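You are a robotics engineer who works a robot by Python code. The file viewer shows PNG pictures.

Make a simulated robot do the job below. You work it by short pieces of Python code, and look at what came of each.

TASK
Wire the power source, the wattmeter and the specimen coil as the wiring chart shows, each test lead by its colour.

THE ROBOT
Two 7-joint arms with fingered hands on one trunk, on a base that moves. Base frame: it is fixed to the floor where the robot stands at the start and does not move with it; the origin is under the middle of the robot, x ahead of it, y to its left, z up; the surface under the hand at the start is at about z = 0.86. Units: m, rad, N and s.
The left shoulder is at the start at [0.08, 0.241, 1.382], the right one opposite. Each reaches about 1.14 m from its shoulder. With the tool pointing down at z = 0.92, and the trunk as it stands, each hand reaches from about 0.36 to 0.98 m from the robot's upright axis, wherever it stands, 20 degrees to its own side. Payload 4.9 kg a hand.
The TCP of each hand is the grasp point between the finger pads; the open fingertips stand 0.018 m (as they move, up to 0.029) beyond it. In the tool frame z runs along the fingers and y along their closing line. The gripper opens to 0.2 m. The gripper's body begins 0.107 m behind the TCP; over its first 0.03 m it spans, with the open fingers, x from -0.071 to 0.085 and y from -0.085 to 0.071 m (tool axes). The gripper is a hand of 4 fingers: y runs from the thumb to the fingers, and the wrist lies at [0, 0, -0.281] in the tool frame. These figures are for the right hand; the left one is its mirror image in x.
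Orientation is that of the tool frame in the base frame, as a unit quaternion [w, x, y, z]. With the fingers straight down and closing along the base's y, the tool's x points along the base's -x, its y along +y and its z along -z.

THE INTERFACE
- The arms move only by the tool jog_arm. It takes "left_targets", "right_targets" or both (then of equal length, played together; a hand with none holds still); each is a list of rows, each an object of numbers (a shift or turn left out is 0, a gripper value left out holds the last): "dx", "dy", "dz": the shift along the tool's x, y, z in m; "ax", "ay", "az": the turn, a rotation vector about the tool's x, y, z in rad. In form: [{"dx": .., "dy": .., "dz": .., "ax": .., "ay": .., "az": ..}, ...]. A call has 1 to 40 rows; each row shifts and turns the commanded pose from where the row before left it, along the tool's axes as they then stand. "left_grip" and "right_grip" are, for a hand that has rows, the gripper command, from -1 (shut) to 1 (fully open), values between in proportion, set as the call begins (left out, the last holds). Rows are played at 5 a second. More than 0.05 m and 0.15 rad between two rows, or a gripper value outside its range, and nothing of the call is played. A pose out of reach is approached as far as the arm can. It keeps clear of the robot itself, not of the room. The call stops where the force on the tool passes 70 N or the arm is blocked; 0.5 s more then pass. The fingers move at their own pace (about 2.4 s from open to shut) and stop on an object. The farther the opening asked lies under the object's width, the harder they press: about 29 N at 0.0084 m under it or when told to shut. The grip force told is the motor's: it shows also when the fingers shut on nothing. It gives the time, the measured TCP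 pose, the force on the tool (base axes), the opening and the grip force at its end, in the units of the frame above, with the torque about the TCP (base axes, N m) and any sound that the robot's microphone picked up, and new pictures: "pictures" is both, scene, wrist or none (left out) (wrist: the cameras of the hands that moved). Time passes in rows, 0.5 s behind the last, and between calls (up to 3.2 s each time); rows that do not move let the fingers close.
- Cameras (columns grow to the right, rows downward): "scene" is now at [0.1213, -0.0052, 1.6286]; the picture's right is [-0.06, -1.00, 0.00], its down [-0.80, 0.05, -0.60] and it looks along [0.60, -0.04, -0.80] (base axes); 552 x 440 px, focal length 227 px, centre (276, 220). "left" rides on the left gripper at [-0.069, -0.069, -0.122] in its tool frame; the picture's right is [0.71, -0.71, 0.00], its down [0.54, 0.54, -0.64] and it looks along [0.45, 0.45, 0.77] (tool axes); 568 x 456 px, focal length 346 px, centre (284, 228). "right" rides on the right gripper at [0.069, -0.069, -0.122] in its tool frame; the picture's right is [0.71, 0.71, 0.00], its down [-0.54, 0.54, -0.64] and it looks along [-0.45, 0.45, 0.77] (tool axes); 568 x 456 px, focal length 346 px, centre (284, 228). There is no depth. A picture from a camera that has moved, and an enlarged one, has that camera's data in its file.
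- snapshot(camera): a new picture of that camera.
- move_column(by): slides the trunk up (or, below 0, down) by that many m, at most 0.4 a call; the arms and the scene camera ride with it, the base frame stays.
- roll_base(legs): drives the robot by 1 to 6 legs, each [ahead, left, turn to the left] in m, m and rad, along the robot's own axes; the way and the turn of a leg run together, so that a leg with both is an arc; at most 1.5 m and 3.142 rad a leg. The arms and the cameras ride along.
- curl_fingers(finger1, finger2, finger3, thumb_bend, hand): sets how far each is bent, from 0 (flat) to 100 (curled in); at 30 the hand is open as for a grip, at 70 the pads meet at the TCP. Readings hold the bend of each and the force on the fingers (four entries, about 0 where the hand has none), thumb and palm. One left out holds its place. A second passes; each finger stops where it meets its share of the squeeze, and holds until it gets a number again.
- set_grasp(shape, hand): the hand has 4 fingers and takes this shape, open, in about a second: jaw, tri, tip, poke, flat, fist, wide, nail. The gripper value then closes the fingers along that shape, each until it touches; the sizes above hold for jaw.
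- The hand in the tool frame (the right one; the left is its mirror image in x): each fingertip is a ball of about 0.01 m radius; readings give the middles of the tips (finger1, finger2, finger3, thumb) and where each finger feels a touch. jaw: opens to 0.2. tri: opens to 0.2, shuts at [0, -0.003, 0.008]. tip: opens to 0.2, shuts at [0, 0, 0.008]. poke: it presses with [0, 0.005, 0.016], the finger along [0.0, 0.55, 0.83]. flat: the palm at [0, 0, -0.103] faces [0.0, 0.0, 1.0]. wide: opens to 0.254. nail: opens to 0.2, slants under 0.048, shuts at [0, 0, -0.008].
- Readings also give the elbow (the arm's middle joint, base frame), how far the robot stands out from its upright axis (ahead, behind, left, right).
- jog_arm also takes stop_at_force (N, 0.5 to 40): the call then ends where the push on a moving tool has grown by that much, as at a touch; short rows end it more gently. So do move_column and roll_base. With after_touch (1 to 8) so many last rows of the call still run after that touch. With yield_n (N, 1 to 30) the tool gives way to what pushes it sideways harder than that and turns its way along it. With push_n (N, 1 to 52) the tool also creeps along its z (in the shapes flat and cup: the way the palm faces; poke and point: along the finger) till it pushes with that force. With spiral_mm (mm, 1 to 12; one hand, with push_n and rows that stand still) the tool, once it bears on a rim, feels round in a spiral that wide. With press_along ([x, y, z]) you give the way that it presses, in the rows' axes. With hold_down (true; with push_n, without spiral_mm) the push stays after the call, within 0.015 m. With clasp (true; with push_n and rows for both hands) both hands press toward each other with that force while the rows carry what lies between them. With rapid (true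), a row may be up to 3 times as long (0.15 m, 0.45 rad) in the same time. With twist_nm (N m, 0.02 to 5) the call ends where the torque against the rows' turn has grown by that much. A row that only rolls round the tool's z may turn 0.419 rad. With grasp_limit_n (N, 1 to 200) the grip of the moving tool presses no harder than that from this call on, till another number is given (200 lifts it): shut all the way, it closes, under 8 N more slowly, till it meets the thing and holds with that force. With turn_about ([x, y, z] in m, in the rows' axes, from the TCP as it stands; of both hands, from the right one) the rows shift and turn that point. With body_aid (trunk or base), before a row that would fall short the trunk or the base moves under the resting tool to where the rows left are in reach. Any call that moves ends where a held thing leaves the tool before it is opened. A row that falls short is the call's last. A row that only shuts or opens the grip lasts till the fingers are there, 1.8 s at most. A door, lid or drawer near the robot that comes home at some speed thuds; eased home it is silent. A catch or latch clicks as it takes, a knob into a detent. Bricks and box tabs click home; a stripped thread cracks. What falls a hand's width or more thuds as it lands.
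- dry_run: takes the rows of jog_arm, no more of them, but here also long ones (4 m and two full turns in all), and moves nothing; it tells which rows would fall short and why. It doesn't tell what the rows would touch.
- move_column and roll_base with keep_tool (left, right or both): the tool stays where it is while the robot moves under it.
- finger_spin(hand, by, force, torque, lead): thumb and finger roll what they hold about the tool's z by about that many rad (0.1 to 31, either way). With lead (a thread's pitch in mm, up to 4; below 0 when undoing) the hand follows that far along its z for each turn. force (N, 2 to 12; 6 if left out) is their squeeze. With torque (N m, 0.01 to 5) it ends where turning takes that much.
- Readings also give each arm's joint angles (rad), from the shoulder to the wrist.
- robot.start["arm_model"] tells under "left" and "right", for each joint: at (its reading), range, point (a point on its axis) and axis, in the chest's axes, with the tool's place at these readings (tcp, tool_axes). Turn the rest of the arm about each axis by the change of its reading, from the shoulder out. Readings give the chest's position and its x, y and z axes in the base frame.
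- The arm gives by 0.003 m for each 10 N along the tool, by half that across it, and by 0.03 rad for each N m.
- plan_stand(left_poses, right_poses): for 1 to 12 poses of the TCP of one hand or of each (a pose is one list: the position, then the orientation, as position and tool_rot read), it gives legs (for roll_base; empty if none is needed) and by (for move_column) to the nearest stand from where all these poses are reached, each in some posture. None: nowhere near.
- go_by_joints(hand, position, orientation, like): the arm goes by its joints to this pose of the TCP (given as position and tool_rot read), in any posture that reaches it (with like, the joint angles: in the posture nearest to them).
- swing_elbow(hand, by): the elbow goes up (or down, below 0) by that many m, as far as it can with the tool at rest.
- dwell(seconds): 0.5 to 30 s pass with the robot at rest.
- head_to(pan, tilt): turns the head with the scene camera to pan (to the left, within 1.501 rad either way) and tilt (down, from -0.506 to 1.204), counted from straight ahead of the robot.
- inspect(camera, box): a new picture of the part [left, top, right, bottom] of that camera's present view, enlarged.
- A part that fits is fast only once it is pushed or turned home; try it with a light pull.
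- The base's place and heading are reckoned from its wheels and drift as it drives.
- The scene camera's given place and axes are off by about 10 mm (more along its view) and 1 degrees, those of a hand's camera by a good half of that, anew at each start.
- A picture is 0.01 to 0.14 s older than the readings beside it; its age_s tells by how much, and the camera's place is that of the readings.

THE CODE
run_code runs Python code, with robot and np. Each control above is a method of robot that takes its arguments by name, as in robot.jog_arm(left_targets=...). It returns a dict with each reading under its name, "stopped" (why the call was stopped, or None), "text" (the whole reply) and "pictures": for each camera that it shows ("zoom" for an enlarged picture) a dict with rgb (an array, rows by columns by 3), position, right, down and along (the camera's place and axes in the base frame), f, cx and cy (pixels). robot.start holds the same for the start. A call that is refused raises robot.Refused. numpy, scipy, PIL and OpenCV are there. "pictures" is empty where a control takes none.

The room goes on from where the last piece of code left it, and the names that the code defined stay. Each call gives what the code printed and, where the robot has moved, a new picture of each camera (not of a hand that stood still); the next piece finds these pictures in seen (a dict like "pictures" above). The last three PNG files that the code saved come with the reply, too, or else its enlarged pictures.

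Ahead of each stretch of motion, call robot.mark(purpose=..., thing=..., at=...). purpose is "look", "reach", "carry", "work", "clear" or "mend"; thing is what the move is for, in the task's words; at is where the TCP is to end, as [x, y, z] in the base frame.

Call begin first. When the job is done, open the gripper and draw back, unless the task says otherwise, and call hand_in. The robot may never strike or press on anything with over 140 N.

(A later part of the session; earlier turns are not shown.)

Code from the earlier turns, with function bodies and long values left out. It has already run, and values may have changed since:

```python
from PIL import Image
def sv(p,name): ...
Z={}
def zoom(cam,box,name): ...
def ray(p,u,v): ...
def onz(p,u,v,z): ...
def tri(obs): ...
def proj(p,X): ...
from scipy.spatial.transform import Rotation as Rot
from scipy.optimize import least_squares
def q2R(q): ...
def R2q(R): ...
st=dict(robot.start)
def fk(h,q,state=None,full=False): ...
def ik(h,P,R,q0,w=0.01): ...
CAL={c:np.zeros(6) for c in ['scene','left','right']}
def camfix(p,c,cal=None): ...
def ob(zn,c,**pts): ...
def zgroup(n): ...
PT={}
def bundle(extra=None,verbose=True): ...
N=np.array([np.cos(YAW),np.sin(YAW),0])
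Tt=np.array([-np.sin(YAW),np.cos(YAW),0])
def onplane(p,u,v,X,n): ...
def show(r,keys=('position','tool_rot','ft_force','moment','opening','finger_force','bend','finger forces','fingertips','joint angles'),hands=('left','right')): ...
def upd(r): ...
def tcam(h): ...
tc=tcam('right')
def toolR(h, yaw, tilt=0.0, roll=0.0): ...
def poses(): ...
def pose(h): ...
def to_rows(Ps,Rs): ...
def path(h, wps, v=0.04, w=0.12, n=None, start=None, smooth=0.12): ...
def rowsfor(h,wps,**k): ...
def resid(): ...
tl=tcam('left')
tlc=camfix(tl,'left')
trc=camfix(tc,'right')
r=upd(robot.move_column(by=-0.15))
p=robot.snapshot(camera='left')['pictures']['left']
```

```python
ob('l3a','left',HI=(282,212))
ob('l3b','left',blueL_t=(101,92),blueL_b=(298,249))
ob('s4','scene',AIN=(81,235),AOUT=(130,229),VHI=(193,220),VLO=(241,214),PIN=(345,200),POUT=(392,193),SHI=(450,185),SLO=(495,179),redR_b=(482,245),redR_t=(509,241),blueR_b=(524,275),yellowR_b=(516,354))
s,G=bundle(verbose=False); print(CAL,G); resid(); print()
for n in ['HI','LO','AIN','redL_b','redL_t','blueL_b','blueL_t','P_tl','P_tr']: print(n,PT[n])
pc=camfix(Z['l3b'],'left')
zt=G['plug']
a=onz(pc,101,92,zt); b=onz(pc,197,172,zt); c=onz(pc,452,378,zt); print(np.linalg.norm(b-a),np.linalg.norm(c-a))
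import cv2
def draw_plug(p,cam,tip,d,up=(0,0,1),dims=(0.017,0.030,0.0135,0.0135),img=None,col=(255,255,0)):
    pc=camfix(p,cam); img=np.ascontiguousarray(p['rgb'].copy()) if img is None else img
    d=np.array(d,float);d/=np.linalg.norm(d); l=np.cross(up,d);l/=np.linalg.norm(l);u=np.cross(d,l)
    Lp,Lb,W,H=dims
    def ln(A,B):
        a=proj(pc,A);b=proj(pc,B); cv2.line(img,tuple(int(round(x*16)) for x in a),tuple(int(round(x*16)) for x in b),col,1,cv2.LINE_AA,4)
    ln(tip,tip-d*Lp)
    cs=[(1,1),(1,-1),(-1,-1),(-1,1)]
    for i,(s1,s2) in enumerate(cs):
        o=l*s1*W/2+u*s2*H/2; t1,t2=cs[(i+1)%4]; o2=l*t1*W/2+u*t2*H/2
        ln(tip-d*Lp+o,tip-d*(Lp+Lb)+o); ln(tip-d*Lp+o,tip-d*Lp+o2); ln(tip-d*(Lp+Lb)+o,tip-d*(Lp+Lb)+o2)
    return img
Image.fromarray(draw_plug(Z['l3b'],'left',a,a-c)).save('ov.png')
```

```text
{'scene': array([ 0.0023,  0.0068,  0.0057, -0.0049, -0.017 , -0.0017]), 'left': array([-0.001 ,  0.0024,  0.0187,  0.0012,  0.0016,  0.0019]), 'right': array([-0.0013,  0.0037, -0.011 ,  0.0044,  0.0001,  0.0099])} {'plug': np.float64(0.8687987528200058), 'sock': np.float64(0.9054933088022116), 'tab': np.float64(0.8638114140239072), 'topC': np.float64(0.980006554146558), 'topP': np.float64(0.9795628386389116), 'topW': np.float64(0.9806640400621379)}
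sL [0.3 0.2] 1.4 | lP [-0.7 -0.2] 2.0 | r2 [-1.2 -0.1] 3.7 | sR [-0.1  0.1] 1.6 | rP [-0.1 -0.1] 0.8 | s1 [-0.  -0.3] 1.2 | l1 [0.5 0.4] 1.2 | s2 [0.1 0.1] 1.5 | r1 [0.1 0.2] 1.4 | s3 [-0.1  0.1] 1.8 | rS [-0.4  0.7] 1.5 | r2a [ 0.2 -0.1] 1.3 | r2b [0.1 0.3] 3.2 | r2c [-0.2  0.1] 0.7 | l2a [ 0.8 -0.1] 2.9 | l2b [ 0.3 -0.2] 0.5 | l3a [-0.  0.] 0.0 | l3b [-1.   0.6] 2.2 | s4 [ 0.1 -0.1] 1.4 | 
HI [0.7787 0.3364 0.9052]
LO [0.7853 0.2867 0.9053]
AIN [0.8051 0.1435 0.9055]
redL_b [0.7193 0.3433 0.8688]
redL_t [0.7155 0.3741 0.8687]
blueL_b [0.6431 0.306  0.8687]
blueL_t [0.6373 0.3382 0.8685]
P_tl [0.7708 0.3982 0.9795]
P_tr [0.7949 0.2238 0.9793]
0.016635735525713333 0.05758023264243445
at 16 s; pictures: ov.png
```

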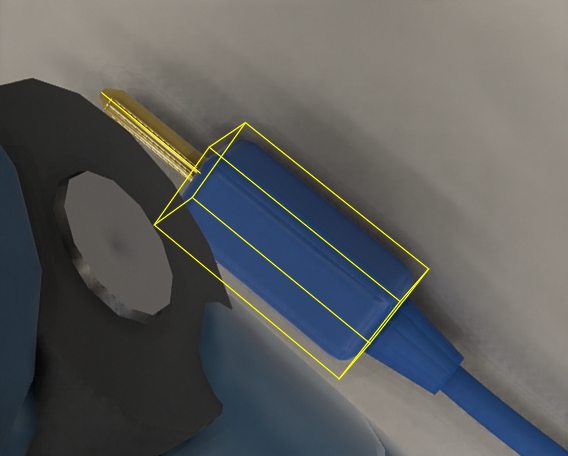

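```python
tlc=camfix(tl,'left')
pip,dip=[onplane(tlc,*uv,np.array([-0.012,0,0]),np.array([1.,0,0])) for uv in [(505,137),(367,143)]]; print('pip',pip,'dip',dip)
TH=np.radians(40); ZT=0.863
def tcp_for(point,R,local=(0,0,0.008)): return np.array(point)-R@np.array(local)
def tips():
    P,R=pose('left'); return [P+R@np.array(t) for t in st['left_fingertips']]
def go(wps,h='left',path_kw={},**k):
    rows=rowsfor(h,wps,**path_kw); r=upd(robot.jog_arm(**{h+'_targets':rows},**k))
    P,R=pose(h); print('rows',len(rows),'stopped',r['stopped'],'err',np.round(P-wps[-1][0],4),np.round(Rot.from_matrix(R@wps[-1][1].T).as_rotvec(),3),'F',r[h+'_ft_force']); return r
d=PT['redL_t']-PT['redL_b']; d[2]=0; d/=np.linalg.norm(d); yawp=np.arctan2(d[1],d[0]); right_=np.array([d[1],-d[0],0]); print(np.degrees(yawp))
Rg=toolR('left',yawp-np.radians(25),TH,np.radians(2))
th=PT['redL_b']-0.003*d+0.0195*right_; th[2]=ZT+0.01+0.015
Pg=tcp_for(th,Rg,st['left_fingertips'][3])
print('PIP n',(Pg+Rg@np.array([0,pip[1],pip[2]]))@N,'panel',PT['HI']@N, Pg)
r=go([(Pg,Rg)],path_kw=dict(v=0.02))
print(tips()); show(r,hands=['left'],keys=['fingertips','finger forces'])
```

```text
pip [-0.012  -0.0684 -0.0519] dip [-0.012  -0.0451 -0.0205]
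97.07664339120309
PIP n 0.8037865562233224 panel 0.8175778860769767 [0.7147 0.3464 0.8933]
rows 7 stopped None err [ 0.0007  0.0013 -0.0017] [0.006 0.    0.002] F [-0.1, 0.7, -1.3]
[array([0.7488, 0.441 , 0.9892]), array([0.6911, 0.363 , 0.8856]), array([0.7124, 0.3307, 0.9518]), array([0.7398, 0.3441, 0.8863])]
t 17.6 stopped None
  left fingertips [[-0.1387, 0.0003, -0.0104], [-0.0009, 0.0276, 0.01], [-0.0259, -0.0001, -0.057], [-0.0002, -0.0245, 0.006]]
  left finger forces [0.1, 0.0, 0.0, 0.1, 0.0, 0.0]
at 18 s; pictures: scene, left
```

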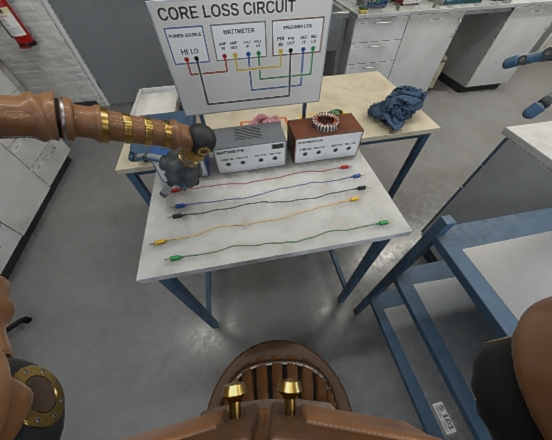

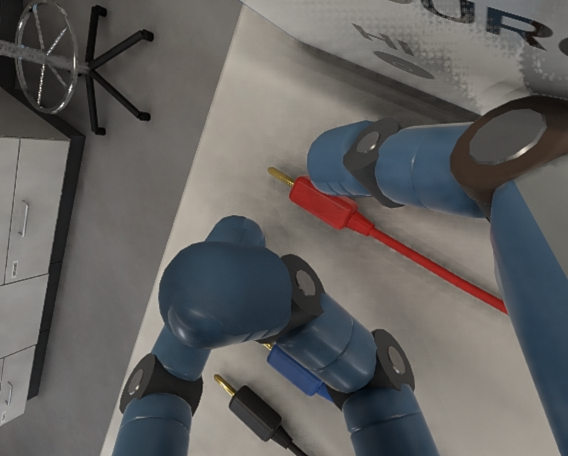

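```python
DIM=(0.018,0.029,0.014,0.012)
p=zoom('left',[255,125,395,237],'l4a')
d=PT['redL_t']-PT['redL_b']
Image.fromarray(draw_plug(p,'left',PT['redL_t'],d,dims=DIM)).save('ov.png')
p=zoom('left',[340,20,450,108],'l4b'); print(proj(camfix(p,'left'),PT['HI']))
```

```text
[323.4257 231.7915]
at 18 s; pictures: l4a.png, ov.png, l4b.png
```

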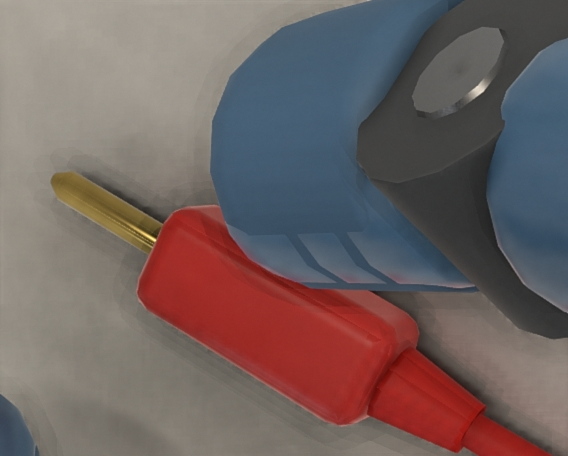

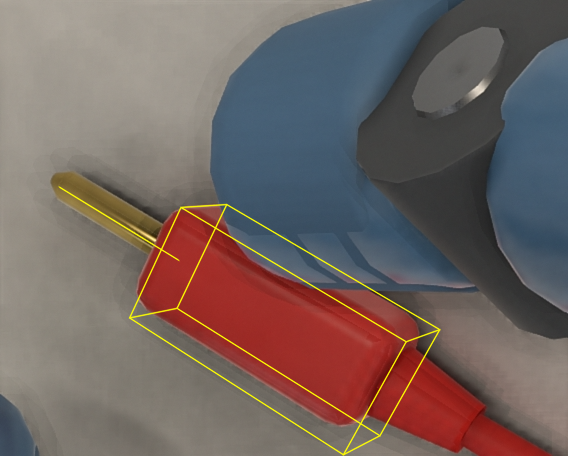

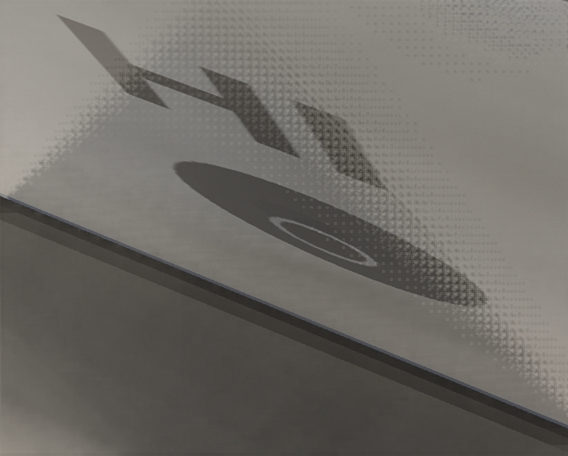

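```python
ob('l4a','left',redL_t=(53,180),redL_b=(278,315)); ob('l4b','left',HI=(323,241))
P,R=pose('left')
def line(dv,n,h='left'):
    P,R=pose(h); d=R.T@np.array(dv,float)/n
    return [dict(dx=float(d[0]),dy=float(d[1]),dz=float(d[2])) for _ in range(n)]
rows=line(np.array([0,0,-0.008])-0.002*N,2)+line([0,0,-0.012],7)
r=upd(robot.jog_arm(left_targets=rows,stop_at_force=2.5))
print(r['text'][:200]); show(r,hands=['left']); print(tips())
```

```text
time_s: 19.8
left_position: [0.7137, 0.3473, 0.8787]
left_tool_rot: [0.268, -0.549, 0.761, 0.217]
left_ft_force: [0.8, -0.1, -0.3]
left_moment: [0.02, -0.02, -0.02]
left_opening: 0.126
left_finger_for
t 19.8 stopped stopped in row 8 (left hand): the force on the tool changed by as much as was asked; the commanded pose now lies on the row's line, as far along as the tool got
  left position [0.7137, 0.3473, 0.8787]
  left tool_rot [0.268, -0.549, 0.761, 0.217]
  left ft_force [0.8, -0.1, -0.3]
  left moment [0.02, -0.02, -0.02]
  left opening 0.126
  left finger_force 0.2
  left bend [8.0, 63.0, 100.0, 64.0]
  left finger forces [0.0, 0.1, 0.0, 0.0, 0.1, 0.1]
  left fingertips [[-0.1387, 0.0003, -0.0104], [-0.0007, 0.0275, 0.0079], [-0.0259, -0.0001, -0.057], [-0.0004, -0.0202, 0.0006]]
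  left joint angles [0.641, 1.749, -2.054, 1.798, -1.948, 1.613, 0.883]
[array([0.7468, 0.4407, 0.9763]), array([0.689 , 0.3611, 0.8741]), array([0.7107, 0.3303, 0.9389]), array([0.7331, 0.3418, 0.8778])]
at 20 s; pictures: scene, left
```

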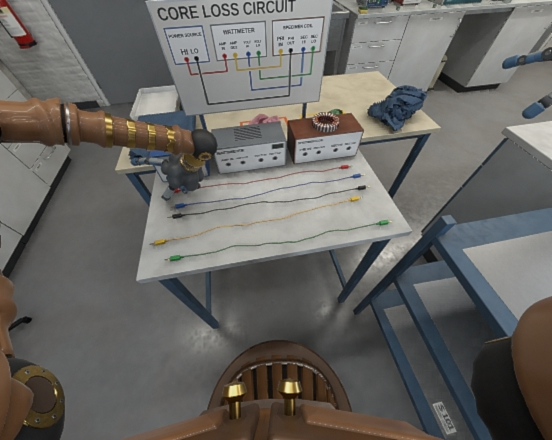

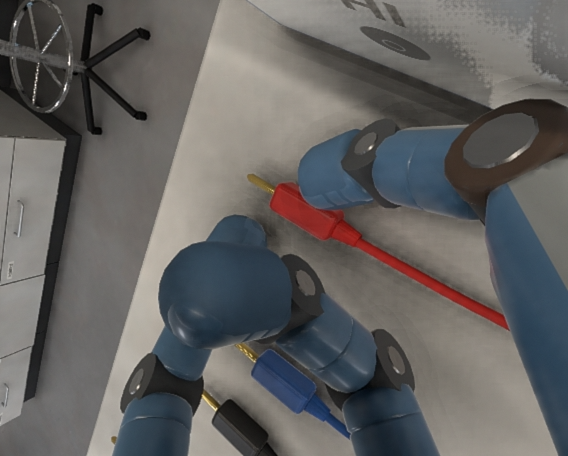

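```python
print(r['text'])
p=zoom('left',[235,110,405,246],'l5a')
Image.fromarray(draw_plug(p,'left',PT['redL_t'],d,dims=DIM)).save('ov.png')
zoom('right',[325,270,405,334],'r5')
zoom('scene',[140,140,232,213],'s5')
```

```text
time_s: 19.8
left_position: [0.7137, 0.3473, 0.8787]
left_tool_rot: [0.268, -0.549, 0.761, 0.217]
left_ft_force: [0.8, -0.1, -0.3]
left_moment: [0.02, -0.02, -0.02]
left_opening: 0.126
left_finger_force: 0.2
left_shape: fingers
left_bend: [8.0, 63.0, 100.0, 64.0]
left_finger forces: [0.0, 0.1, 0.0, 0.0, 0.1, 0.1]
left_fingertips: [[-0.1387, 0.0003, -0.0104], [-0.0007, 0.0275, 0.0079], [-0.0259, -0.0001, -0.057], [-0.0004, -0.0202, 0.0006]]
left_joint angles: [0.641, 1.749, -2.054, 1.798, -1.948, 1.613, 0.883]
left_elbow: [0.4564, 0.4738, 1.2943]
right_position: [0.6003, -0.6603, 1.1912]
right_tool_rot: [0.09, -0.209, 0.963, 0.145]
right_ft_force: [-0.1, 0.8, 0.7]
right_moment: [-0.04, 0.02, -0.02]
right_opening: 0.1999
right_finger_force: 0.0
right_shape: nail
right_bend: [0.0, 30.0, 0.0, 30.0]
right_finger forces: [0.0, 0.0, 0.0, 0.1, 0.0, 0.0]
right_fingertips: [[0.1467, -0.0002, -0.0127], [0.0004, 0.1094, 0.0084], [-0.1463, 0.0001, -0.0134], [0.0, -0.1099, 0.008]]
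right_joint angles: [1.435, 1.745, -1.272, 1.299, 2.005, -1.796, -2.0]
right_elbow: [0.1763, -0.6712, 1.3219]
left joints allow a turn about the tool's z of: [3.84, -2.269]
trunk travel left (down, up): [-0.25, 0.59]
robot x, y, heading: [-0.0005, -0.0001, -0.002]
stands out: [0.799, 0.3, 0.565, 0.82]
chest position: [0.0062, -0.0012, 1.2323]
chest axes: [[1.0, 0.0, -0.0044], [0.0, 1.0, 0.0016], [0.0044, -0.0016, 1.0]]
head pan, tilt: [-0.063, 0.927]
stopped in row 8 (left hand): the force on the tool changed by as much as was asked; the commanded pose now lies on the row's line, as far along as the tool got
at 20 s; pictures: ov.png, r5.png, s5.png
```

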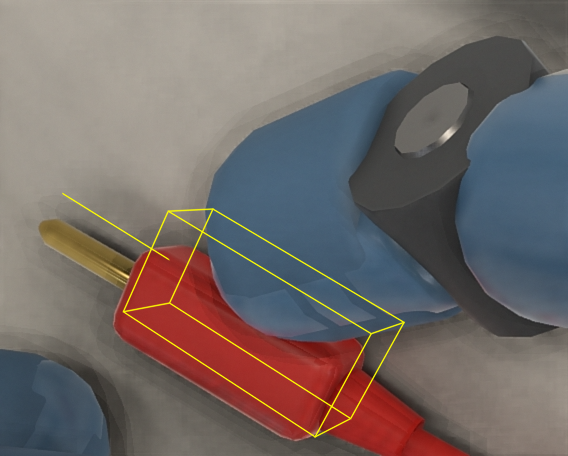

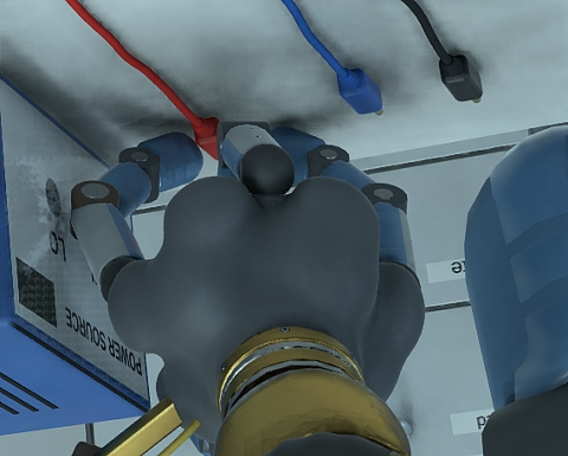

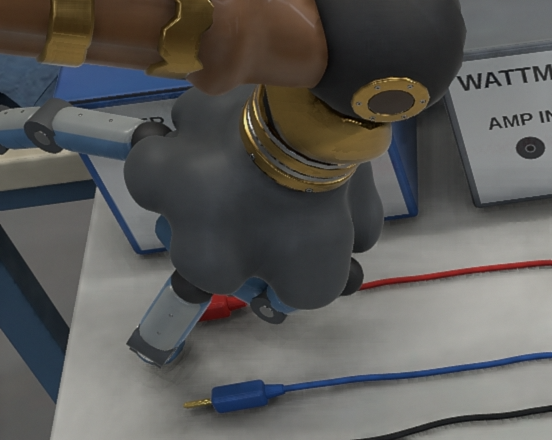

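```python
pc=camfix(Z['l5a'],'left'); zp=0.8695
tip=onz(pc,40,226,zp); boot=onz(pc,411,440,zp); dd=(tip-boot)/np.linalg.norm(tip-boot); print(tip,np.degrees(np.arctan2(dd[1],dd[0])))
ctr=tip-dd*0.0325; print(ctr@N,ctr@Tt)
yaw2=np.radians(97); R2=toolR('left',yaw2,TH)
c2=0.7335*N+(ctr@Tt-0.003)*Tt; c2[2]=0.8745
P2=tcp_for(c2,R2)
robot.mark(purpose='reach',thing='red test lead, left plug',at=list(map(float,P2)))
r=go([(P2,R2)],path_kw=dict(v=0.01,w=0.09))
show(r,hands=['left'],keys=['fingertips','finger forces','bend']); print(tips())
```

```text
[0.7102 0.3742 0.8695] 99.44736973841034
0.7557840416871332 0.2404844333538103
rows 7 stopped None err [ 0.0001  0.0013 -0.0006] [-0.002  0.004 -0.008] F [-0.1, -0.8, 0.1]
t 21.9 stopped None
  left fingertips [[-0.1387, 0.0003, -0.0104], [-0.0007, 0.0275, 0.0079], [-0.0259, -0.0001, -0.057], [-0.0005, -0.021, 0.0032]]
  left finger forces [0.0, 0.1, 0.0, 0.1, 0.0, 0.0]
  left bend [8.0, 63.0, 100.0, 64.0]
[array([0.6833, 0.4313, 0.977 ]), array([0.6666, 0.3347, 0.8745]), array([0.6968, 0.3157, 0.9403]), array([0.7152, 0.3371, 0.8778])]
at 22 s; pictures: scene, left
```

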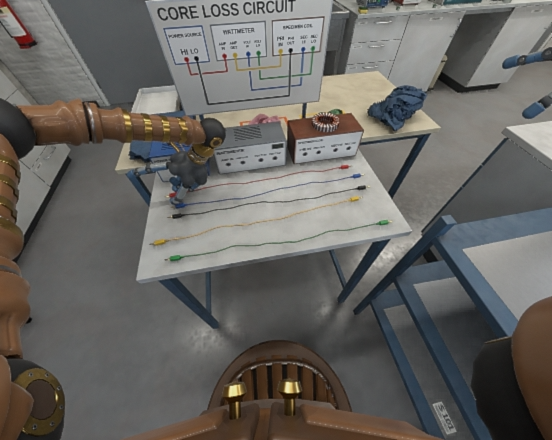

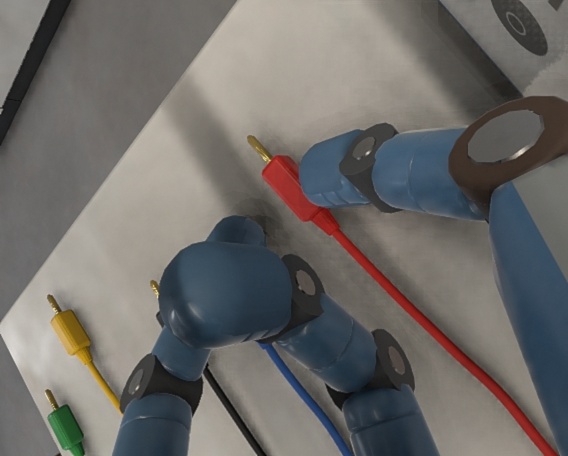

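```python
p=zoom('left',[215,120,375,248],'l6a')
```

```text
at 22 s; pictures: l6a.png
```

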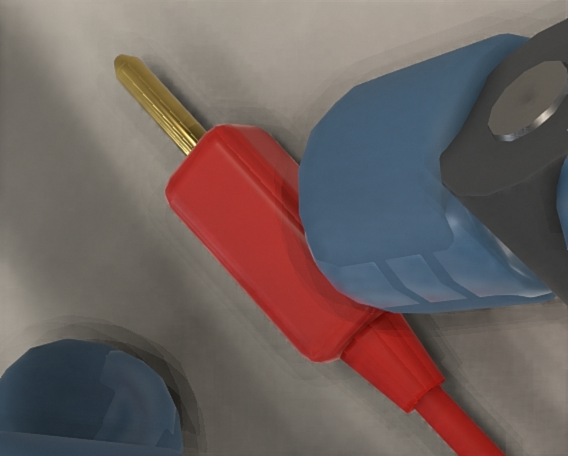

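```python
def plug_on_table(zn,uv_tip,uv_boot,cam='left',zp=0.8695):
    pc=camfix(Z[zn],cam); tip=onz(pc,*uv_tip,zp); boot=onz(pc,*uv_boot,zp); dd=(tip-boot)/np.linalg.norm(tip-boot)
    return tip,dd,np.linalg.norm(tip-boot)
tip,dd,L=plug_on_table('l6a',(117,56),(428,396)); ctr=tip-dd*0.0325
print(tip,np.degrees(np.arctan2(dd[1],dd[0])),L,ctr)
lf=np.array([-dd[1],dd[0],0])
for t in tips(): print(np.round([(t-ctr)@dd,(t-ctr)@lf,t[2]],4))
img=draw_plug(Z['l6a'],'left',tip,dd,dims=DIM)
pc=camfix(Z['l6a'],'left')
for t in (tips()[1],tips()[3]):
    c=proj(pc,t); rad=pc['f']*0.01/((t-pc['position'])@pc['along']); cv2.circle(img,(int(c[0]),int(c[1])),int(rad),(0,255,0),1)
Image.fromarray(img).save('ov.png')
```

```text
[0.6903 0.3699 0.8695] 105.13688701904617 0.05733581082599518 [0.6988 0.3385 0.8695]
[ 0.0936 -0.0093  0.977 ]
[0.0047 0.0321 0.8745]
[-0.0215  0.0079  0.9403]
[-0.0057 -0.0154  0.8778]
at 22 s; pictures: ov.png
```

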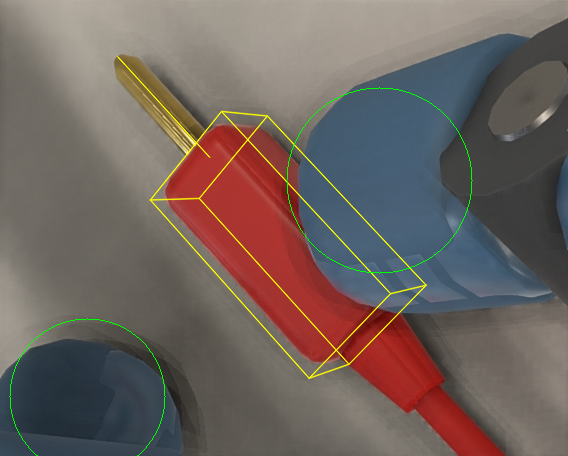

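```python
r=upd(robot.curl_fingers(finger2=70,thumb_bend=70,hand='left'))
show(r,hands=['left']); print(tips()); print([l for l in r['text'].split('\n') if 'touch' in l])
p=zoom('left',[195,120,375,264],'l7a')
```

```text
t 23.2 stopped None
  left position [0.6942, 0.3314, 0.8826]
  left tool_rot [-0.226, 0.7, -0.627, -0.256]
  left ft_force [-1.1, -1.1, 4.7]
  left moment [0.07, 0.16, 0.01]
  left opening 0.1249
  left finger_force 7.0
  left bend [8.0, 62.0, 100.0, 74.0]
  left finger forces [0.0, 9.4, 0.1, 0.0, 5.0, 0.0]
  left fingertips [[-0.1387, 0.0003, -0.0104], [-0.0022, 0.023, 0.0141], [-0.0259, -0.0001, -0.057], [-0.0004, -0.0014, 0.0029]]
  left joint angles [0.572, 1.689, -1.998, 1.628, -1.754, 1.775, 1.155]
[array([0.6832, 0.4305, 0.9796]), array([0.6701, 0.3395, 0.8733]), array([0.6964, 0.3148, 0.9429]), array([0.6953, 0.3337, 0.8806])]
['left_touch: [-, [0.0026, 0.0186, 0.0176], -, [0.0, 0.0037, 0.0067]]']
at 23 s; pictures: scene, l7a.png
```

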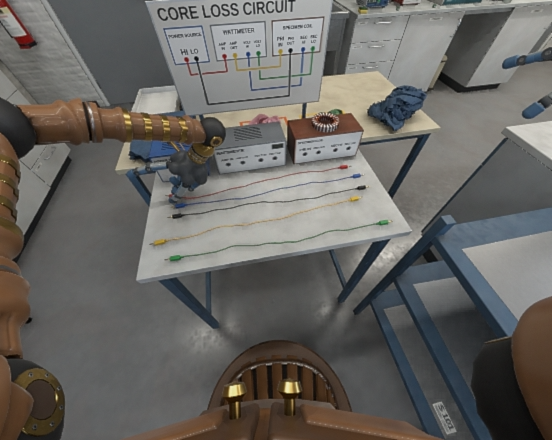

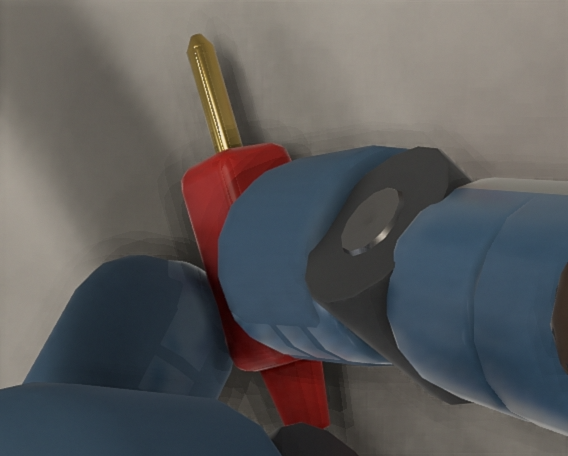

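```python
robot.mark(purpose='mend',thing='red test lead, left plug',at=[0.684,0.335,0.883])
r=upd(robot.curl_fingers(finger2=62,thumb_bend=62,hand='left'))
show(r,hands=['left']); print(tips()); print([l for l in r['text'].split('\n') if 'touch' in l])
p=zoom('left',[195,120,375,264],'l8a')
```

```text
t 24.6 stopped None
  left position [0.6947, 0.3314, 0.8792]
  left tool_rot [-0.226, 0.7, -0.627, -0.256]
  left ft_force [-0.5, 0.3, 0.5]
  left moment [0.03, 0.01, 0.02]
  left opening 0.1288
  left finger_force 0.3
  left bend [8.0, 60.0, 100.0, 62.0]
  left finger forces [0.0, 0.1, 0.0, 0.1, 0.0, 0.1]
  left fingertips [[-0.1387, 0.0003, -0.0104], [-0.0003, 0.0348, 0.0083], [-0.0259, -0.0001, -0.057], [0.0005, -0.0313, 0.0088]]
  left joint angles [0.572, 1.688, -2.0, 1.63, -1.756, 1.773, 1.157]
[array([0.6837, 0.4305, 0.9762]), array([0.6595, 0.333 , 0.8732]), array([0.6969, 0.3148, 0.9395]), array([0.7252, 0.3401, 0.872 ])]
[]
at 25 s; pictures: scene, left, l8a.png
```

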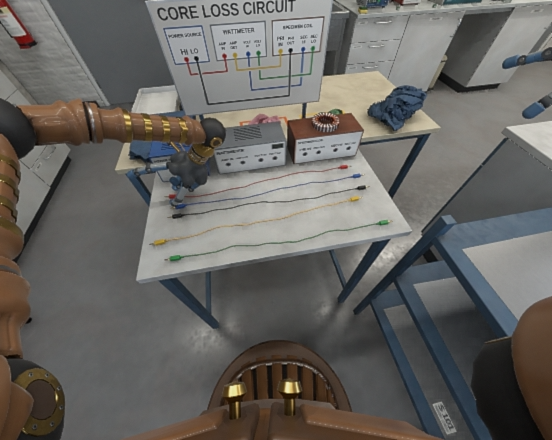

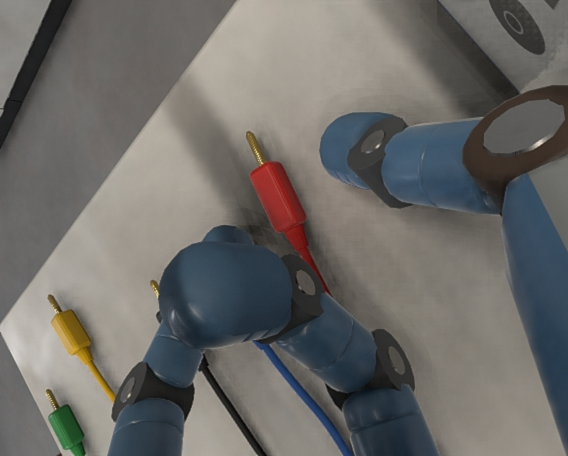

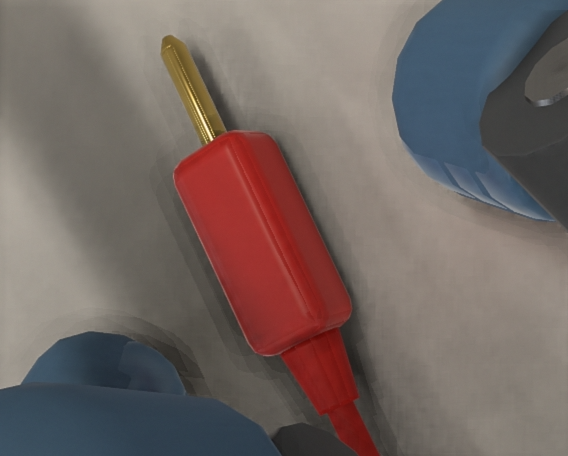

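```python
s,G=bundle(verbose=False); print(CAL['left'],G['plug'],G['tab'],PT['HI'])
def colmask(img,c):
    hsv=cv2.cvtColor(np.ascontiguousarray(img),cv2.COLOR_RGB2HSV).astype(int); H,S_,V=hsv[...,0],hsv[...,1],hsv[...,2]
    if c=='red': m=((H<8)|(H>170))&(S_>130)
    return m.astype(np.uint8)
m=colmask(Z['l8a']['rgb'],'red'); cnt=max(cv2.findContours(m,cv2.RETR_EXTERNAL,cv2.CHAIN_APPROX_NONE)[0],key=len)[:,0,:].astype(float)
sel=cnt[(cnt[:,1]<345)&~((cnt[:,1]>322)&(cnt[:,0]>275))&~((cnt[:,1]<150)&(cnt[:,0]>195)&(cnt[:,0]<232))]
pc=camfix(Z['l8a'],'left')
sph=np.array([[np.cos(a)*np.cos(b),np.sin(a)*np.cos(b),np.sin(b)] for a in np.linspace(0,2*np.pi,24,endpoint=False) for b in np.linspace(-np.pi/2,np.pi/2,13)])
def projN(p,X):
    d=X-p['position']; z=d@p['along']; return np.c_[p['cx']+p['f']*(d@p['right'])/z,p['cy']+p['f']*(d@p['down'])/z]
from scipy.spatial import ConvexHull
def hull_sd(pts2,q):
    h=ConvexHull(pts2); return (q@h.equations[:,:2].T+h.equations[:,2]).max(1),pts2[h.vertices]
def body_pts(c,Rm,L,W,H,r):
    cs=np.array([[i*(L/2-r),j*(W/2-r),k*(H/2-r)] for i in(-1,1) for j in(-1,1) for k in(-1,1)])
    return c+((cs[:,None,:]+r*sph[None]).reshape(-1,3))@Rm.T
def f(x):
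    c=np.array([x[0],x[1],G['plug']]); Rm=Rot.from_euler('z',x[2]).as_matrix()
    sd,_=hull_sd(projN(pc,body_pts(c,Rm,*x[3:7])),sel+0.5)
    return np.r_[sd+0.5,3*(proj(pc,c+Rm[:,0]*x[7])-[168,36]),3*(proj(pc,c-Rm[:,0]*x[8])-[339,405])]
sol=least_squares(f,[0.69,0.337,1.45,0.029,0.014,0.012,0.002,0.032,0.025],x_scale=[.001,.001,.05]+[.001]*6); print(sol.x,np.sqrt(np.mean(sol.fun**2)),np.degrees(sol.x[2]))
x=sol.x; ctr=np.array([x[0],x[1],G['plug']]); dd=np.array([np.cos(x[2]),np.sin(x[2]),0]); lf=np.array([-dd[1],dd[0],0])
for t in tips(): print(np.round([(t-ctr)@dd,(t-ctr)@lf,t[2]],4))
```

```text
[-0.0012  0.0011  0.0202 -0.0013  0.001   0.0021] 0.8669359765352032 0.8618223738308406 [0.7784 0.3375 0.9031]
[0.6883 0.3399 1.5157 0.0296 0.0124 0.0134 0.0028 0.0323 0.0248] 0.3635606413096292 86.84383765350134
[0.0902 0.0096 0.9762]
[-0.0084  0.0284  0.8732]
[-0.0246 -0.01    0.9395]
[ 0.0023 -0.0368  0.872 ]
at 25 s; pictures: none, as the robot has not moved
```

```python
DIM=(0.0175,0.030,0.013,0.013)
yawp=x[2]; R2=toolR('left',yawp,TH)
c2=ctr-0.002*dd; c2[2]=0.8725
P2=tcp_for(c2,R2)
r=go([(P2,R2)],path_kw=dict(v=0.01,w=0.09))
print(tips())
r=upd(robot.curl_fingers(finger2=70,thumb_bend=70,hand='left'))
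def touch(r): print([l for l in r['text'].split('\n') if 'touch' in l or 'sound' in l or 'click' in l])
show(r,hands=['left']); print(tips()); touch(r)
p=zoom('left',[195,120,375,264],'l9a')
```

```text
rows 4 stopped None err [-0.     -0.0011 -0.0005] [ 0.001 -0.002  0.003] F [0.1, -0.8, 0.2]
[array([0.6926, 0.431 , 0.9753]), array([0.6583, 0.3378, 0.8722]), array([0.687 , 0.3148, 0.9384]), array([0.7182, 0.3355, 0.8722])]
t 27.3 stopped None
  left position [0.6863, 0.3304, 0.8817]
  left tool_rot [0.249, -0.647, 0.681, 0.235]
  left ft_force [-1.2, -0.2, 3.4]
  left moment [0.06, 0.1, 0.01]
  left opening 0.126
  left finger_force 4.0
  left bend [8.0, 64.0, 100.0, 75.0]
  left finger forces [0.1, 5.3, 0.1, 0.0, 2.3, 0.1]
  left fingertips [[-0.1387, 0.0003, -0.0104], [-0.002, 0.0199, 0.0132], [-0.0259, -0.0001, -0.057], [-0.0007, -0.0093, 0.0102]]
  left joint angles [0.604, 1.719, -2.019, 1.754, -1.831, 1.723, 1.103]
[array([0.691 , 0.4298, 0.9789]), array([0.667 , 0.3414, 0.8728]), array([0.6854, 0.3136, 0.942 ]), array([0.696 , 0.337 , 0.8744])]
['left_touch: [-, [0.0028, 0.0156, 0.0179], -, [0.0002, -0.0004, 0.0105]]']
at 27 s; pictures: scene, left, l9a.png
```

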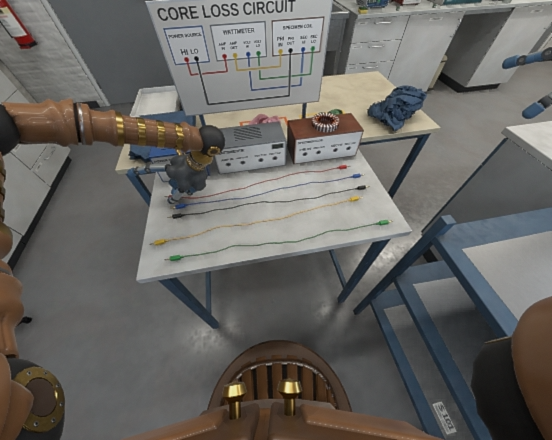

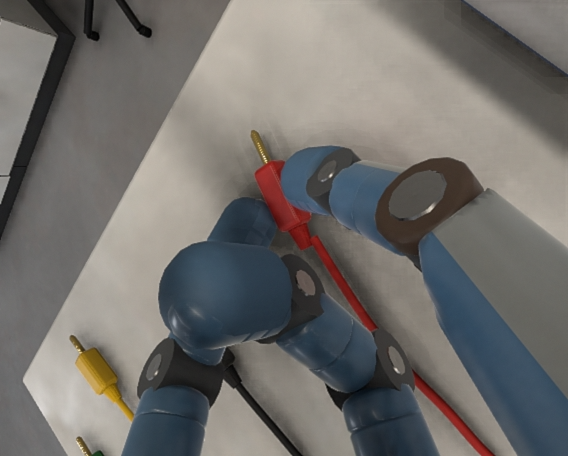

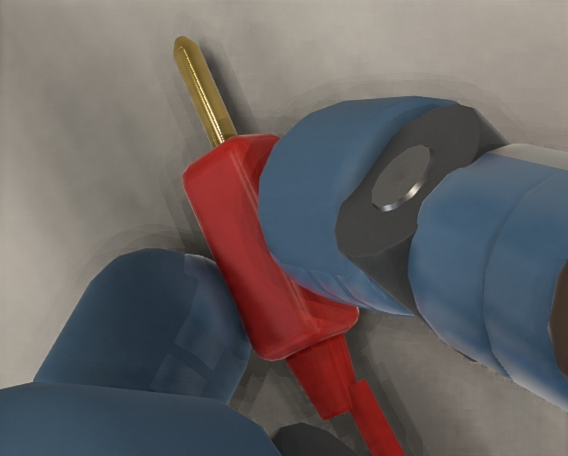

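```python
r=upd(robot.curl_fingers(finger2=80,thumb_bend=74,hand='left'))
show(r,hands=['left']); print(tips()); touch(r)
p=zoom('left',[195,120,375,264],'l9a')
```

```text
t 29.9 stopped None
  left position [0.688, 0.3298, 0.8801]
  left tool_rot [0.249, -0.647, 0.681, 0.235]
  left ft_force [0.9, -0.8, 2.9]
  left moment [0.08, 0.1, 0.01]
  left opening 0.1251
  left finger_force 11.5
  left bend [8.0, 62.0, 100.0, 77.0]
  left finger forces [0.0, 13.2, 0.1, 0.0, 9.5, 0.1]
  left fingertips [[-0.1387, 0.0003, -0.0104], [-0.0038, 0.0236, 0.0151], [-0.0259, -0.0001, -0.057], [-0.0002, -0.0016, 0.0039]]
  left joint angles [0.604, 1.719, -2.021, 1.752, -1.833, 1.723, 1.101]
[array([0.6927, 0.4292, 0.9773]), array([0.6651, 0.3436, 0.8709]), array([0.6871, 0.313 , 0.9404]), array([0.6897, 0.3324, 0.8772])]
['left_touch: [-, [-0.0021, 0.0188, 0.0155], -, [-0.0017, 0.0025, 0.0094]]']
at 30 s; pictures: scene, l9a.png
```

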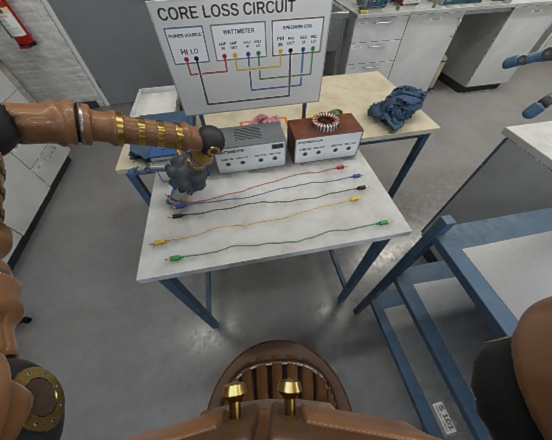

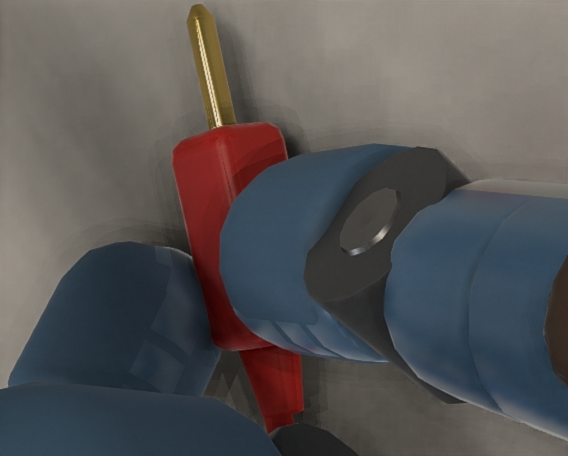

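```python
r=upd(robot.curl_fingers(finger2=82,thumb_bend=66,hand='left'))
K=['position','ft_force','bend','finger forces','fingertips','finger_force']
show(r,hands=['left'],keys=K); print(tips()); touch(r)
p=zoom('left',[195,120,375,264],'l9a')
```

```text
t 31.6 stopped None
  left position [0.6868, 0.3302, 0.8812]
  left ft_force [1.4, -1.1, 6.2]
  left bend [8.0, 72.0, 100.0, 69.0]
  left finger forces [0.0, 0.2, 0.1, 0.0, 5.2, 0.0]
  left fingertips [[-0.1387, 0.0003, -0.0104], [0.0015, 0.0053, 0.0059], [-0.0259, -0.0001, -0.057], [0.0001, -0.0303, 0.0123]]
  left finger_force 2.5
[array([0.6911, 0.4296, 0.9784]), array([0.6817, 0.3331, 0.8757]), array([0.6855, 0.3134, 0.9415]), array([0.7175, 0.3364, 0.8719])]
['left_touch: [-, -, -, [0.0053, -0.032, 0.023]]']
at 32 s; pictures: scene, left, l9a.png
```

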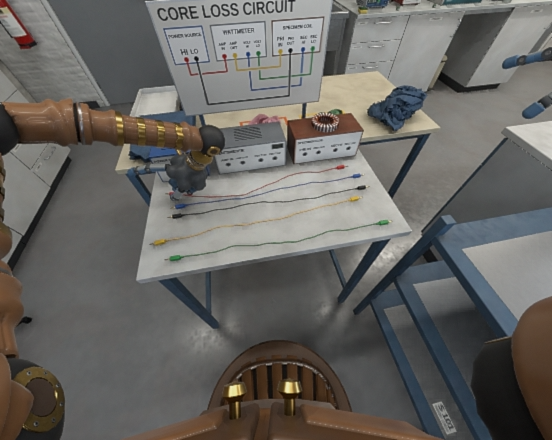

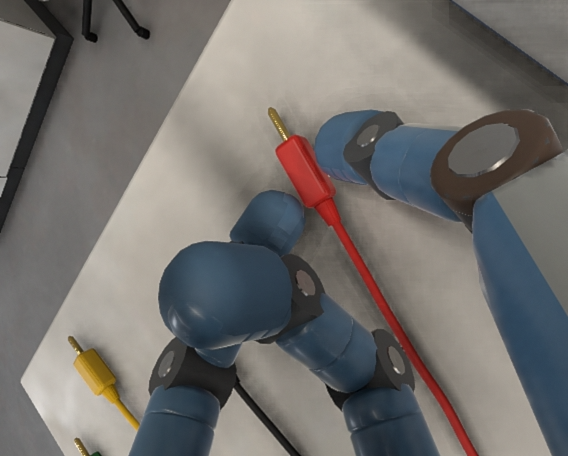

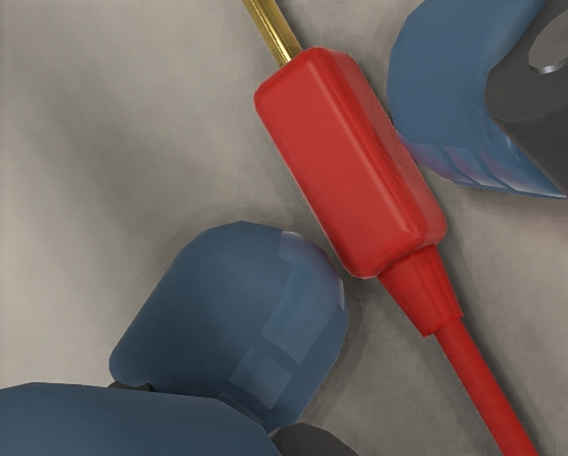

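```python
r=upd(robot.curl_fingers(finger2=62,thumb_bend=61,hand='left'))
show(r,hands=['left'],keys=K); print(tips()); touch(r)
p=zoom('left',[205,90,385,234],'l10')
```

```text
t 33.4 stopped None
  left position [0.6871, 0.3313, 0.8804]
  left ft_force [0.2, -0.7, 0.1]
  left bend [8.0, 64.0, 100.0, 56.0]
  left finger forces [0.0, 0.0, 0.0, 0.0, 0.0, 0.1]
  left fingertips [[-0.1387, 0.0003, -0.0104], [0.0015, 0.0253, 0.0077], [-0.0259, -0.0001, -0.057], [0.0002, -0.0478, 0.009]]
  left finger_force 0.1
[array([0.6918, 0.4309, 0.9773]), array([0.662 , 0.3364, 0.8735]), array([0.6862, 0.3146, 0.9407]), array([0.7351, 0.3344, 0.8735])]
[]
at 33 s; pictures: scene, left, l10.png
```

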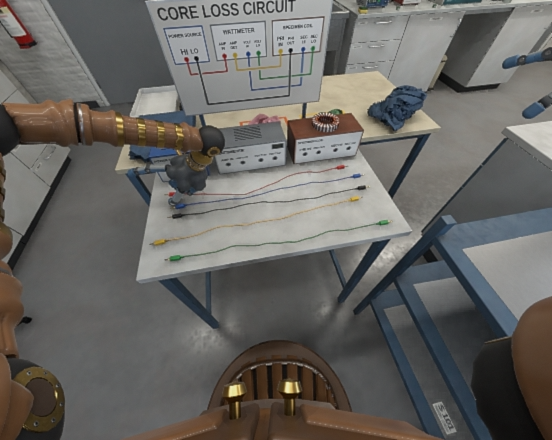

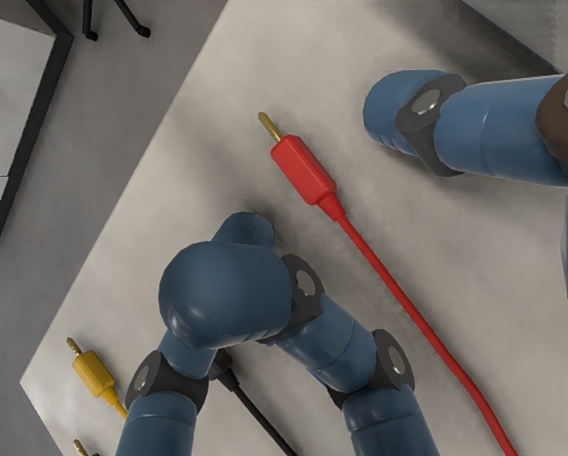

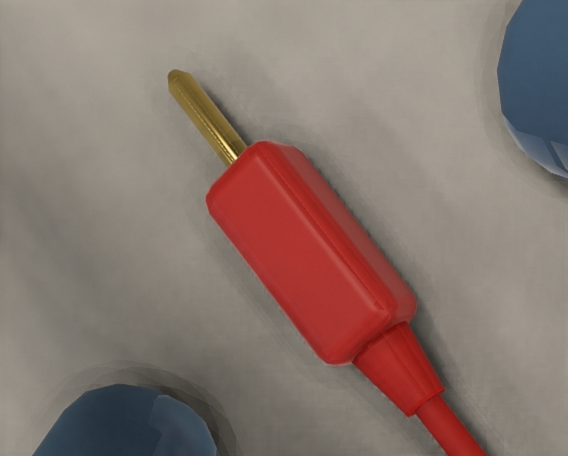

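```python
ZP=0.8667
def plug_on_table(zn,uv_tip,uv_boot,cam='left',zp=None):
    zp=zp or ZP
    pc=camfix(Z[zn],cam); tip=onz(pc,*uv_tip,zp); boot=onz(pc,*uv_boot,zp); dd=(tip-boot)/np.linalg.norm(tip-boot)
    ctr=(tip-dd*0.0323+boot+dd*0.0248)/2; yaw=np.arctan2(dd[1],dd[0])
    print('plug',ctr,'yaw',round(np.degrees(yaw),1),'len',round(np.linalg.norm(tip-boot),4),'n,t',round(ctr@N,4),round(ctr@Tt,4))
    return ctr,dd,yaw
ctr,dd,yawp=plug_on_table('l10',(172,71),(427,403))
R2=toolR('left',yawp,TH); c2=ctr-0.003*dd; c2[2]=0.8742; P2=tcp_for(c2,R2)
r=go([(P2,R2)],path_kw=dict(v=0.01,w=0.09))
print(tips(),st['left_fingertips'],st['left_bend'])
r=upd(robot.curl_fingers(finger2=71,thumb_bend=69,hand='left'))
show(r,hands=['left'],keys=K); print(tips()); touch(r)
p=zoom('left',[195,110,375,254],'l9a')
```

```text
plug [0.6997 0.3429 0.8667] yaw 90.1 len 0.0576 n,t 0.7403 0.2433
rows 4 stopped None err [-0.0048 -0.0019 -0.0014] [ 0.002 -0.015 -0.024] F [-16.0, -6.2, 0.8]
[array([0.6955, 0.4322, 0.9762]), array([0.6652, 0.3389, 0.8725]), array([0.6939, 0.3159, 0.9392]), array([0.7369, 0.3377, 0.8732])] [[-0.1387, 0.0003, -0.0104], [-0.0003, 0.03, 0.0081], [-0.0259, -0.0001, -0.057], [-0.0004, -0.0417, 0.0086]] [8.0, 62.0, 100.0, 58.0]
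t 36.0 stopped None
  left position [0.701, 0.3343, 0.8812]
  left ft_force [1.6, -0.2, 5.1]
  left bend [8.0, 65.0, 100.0, 70.0]
  left finger forces [0.1, 0.0, 0.0, 0.1, 5.3, 0.0]
  left fingertips [[-0.1387, 0.0003, -0.0104], [-0.0001, 0.0215, 0.0075], [-0.0259, -0.0001, -0.057], [0.0006, -0.0227, 0.0113]]
  left finger_force 2.2
[array([0.6996, 0.434 , 0.9782]), array([0.6795, 0.3391, 0.8754]), array([0.7008, 0.3176, 0.9415]), array([0.7237, 0.3412, 0.8723])]
['left_touch: [-, -, -, [0.0064, -0.0241, 0.023]]']
at 36 s; pictures: scene, left, l9a.png
```

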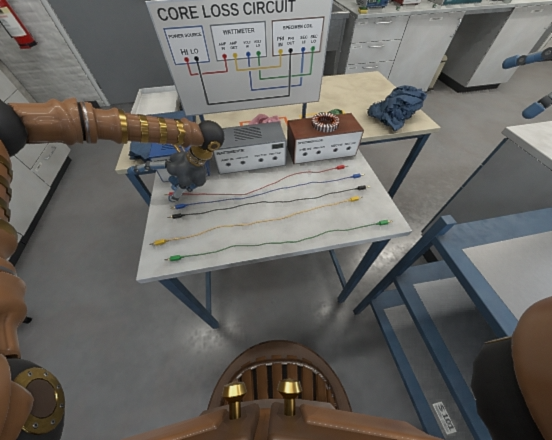

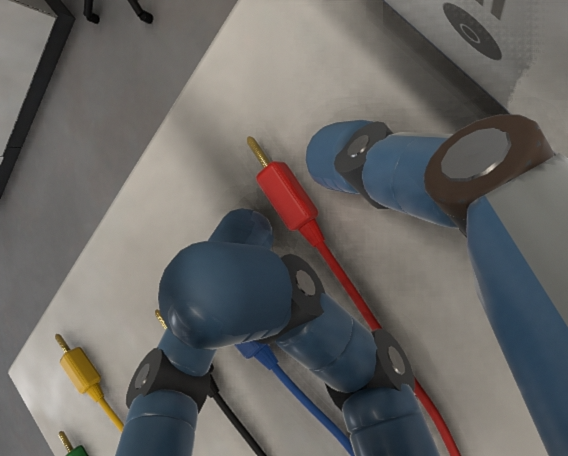

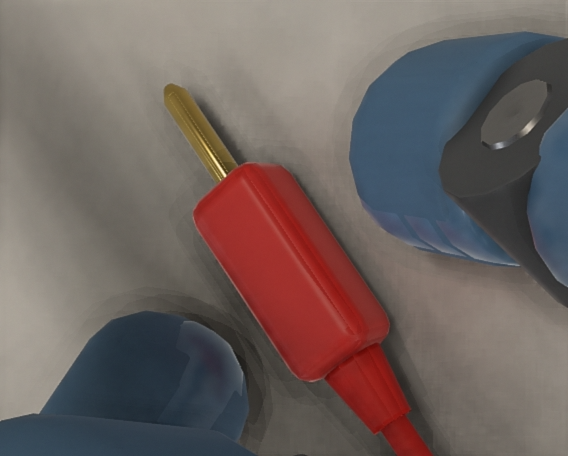

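```python
r=robot.snapshot(camera='left'); print(r.keys()); print(r['text'][:600])
p=zoom('left',[420,0,530,88],'l11'); print('HI predicted at',proj(camfix(p,'left'),PT['HI']))
p=zoom('left',[195,110,375,254],'l9a')
```

```text
dict_keys(['stopped', 'text', 'taken', 'pictures'])
taken
HI predicted at [242.9748 135.8475]
at 36 s; pictures: l11.png, l9a.png
```

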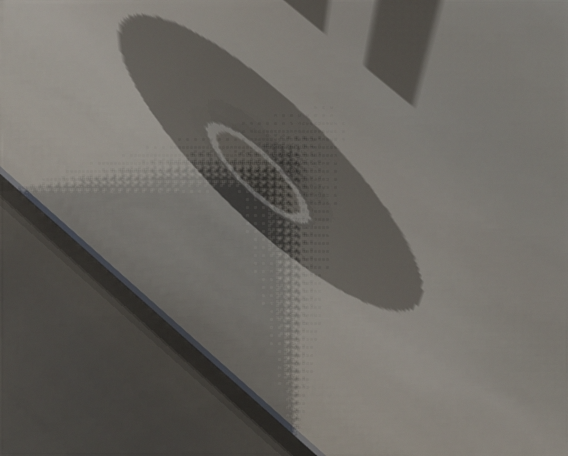

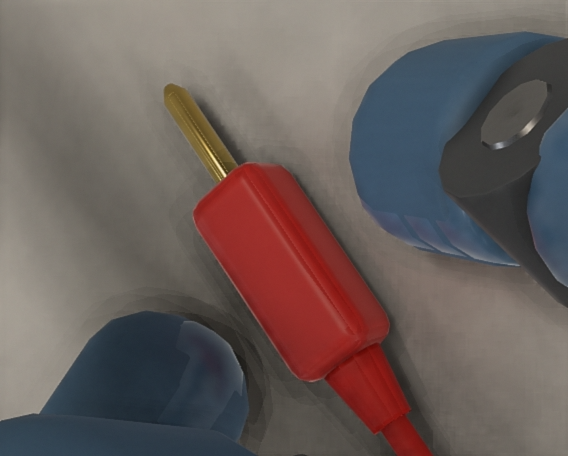

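```python
rows=line([0,0,0.002],1)+[{}]*3
rows=[dict(dx=0.0,dy=0.0,dz=0.0) if not x else x for x in rows]
r=upd(robot.jog_arm(left_targets=rows))
show(r,hands=['left'],keys=K); print(tips()); touch(r)
p=zoom('left',[195,110,375,254],'l9a')
```

```text
t 36.9 stopped None
  left position [0.6996, 0.3353, 0.8819]
  left ft_force [-0.3, -0.5, -0.9]
  left bend [8.0, 65.0, 100.0, 70.0]
  left finger forces [0.1, 0.1, 0.0, 0.0, 0.1, 0.1]
  left fingertips [[-0.1387, 0.0003, -0.0104], [-0.0001, 0.0215, 0.0075], [-0.0259, -0.0001, -0.057], [0.0002, -0.0201, 0.0109]]
  left finger_force 0.0
[array([0.6988, 0.4351, 0.9788]), array([0.6781, 0.3401, 0.8762]), array([0.6997, 0.3186, 0.9423]), array([0.7197, 0.3422, 0.8734])]
[]
at 37 s; pictures: scene, l9a.png
```

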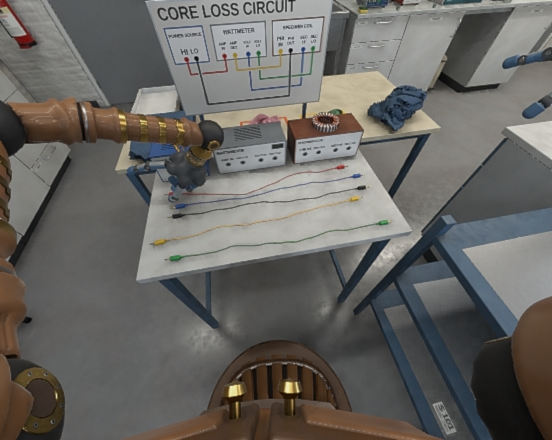

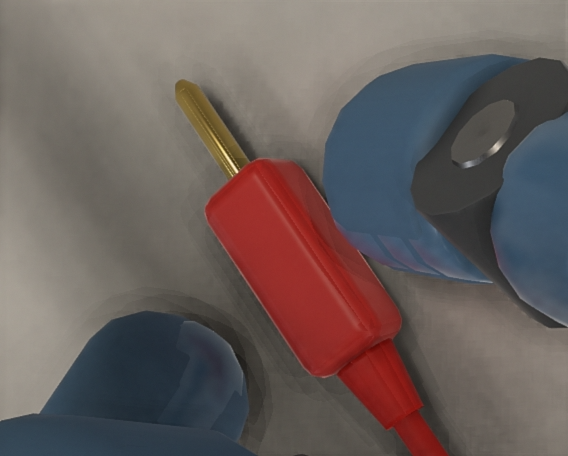

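```python
r=upd(robot.curl_fingers(finger2=73,thumb_bend=75,hand='left'))
show(r,hands=['left'],keys=K); print(tips()); touch(r)
p=zoom('left',[195,110,375,254],'l9a')
```

```text
t 38.2 stopped None
  left position [0.6998, 0.3356, 0.8814]
  left ft_force [-0.1, 0.1, -0.5]
  left bend [8.0, 65.0, 100.0, 82.0]
  left finger forces [0.0, 0.0, 0.1, 0.1, 0.1, 0.0]
  left fingertips [[-0.1387, 0.0003, -0.0104], [-0.0011, 0.0195, 0.0107], [-0.0259, -0.0001, -0.057], [0.0004, 0.0136, -0.0096]]
  left finger_force 0.0
[array([0.6991, 0.4354, 0.9782]), array([0.6803, 0.3432, 0.8739]), array([0.6999, 0.319 , 0.9418]), array([0.6862, 0.3291, 0.8885])]
[]
at 38 s; pictures: scene, l9a.png
```

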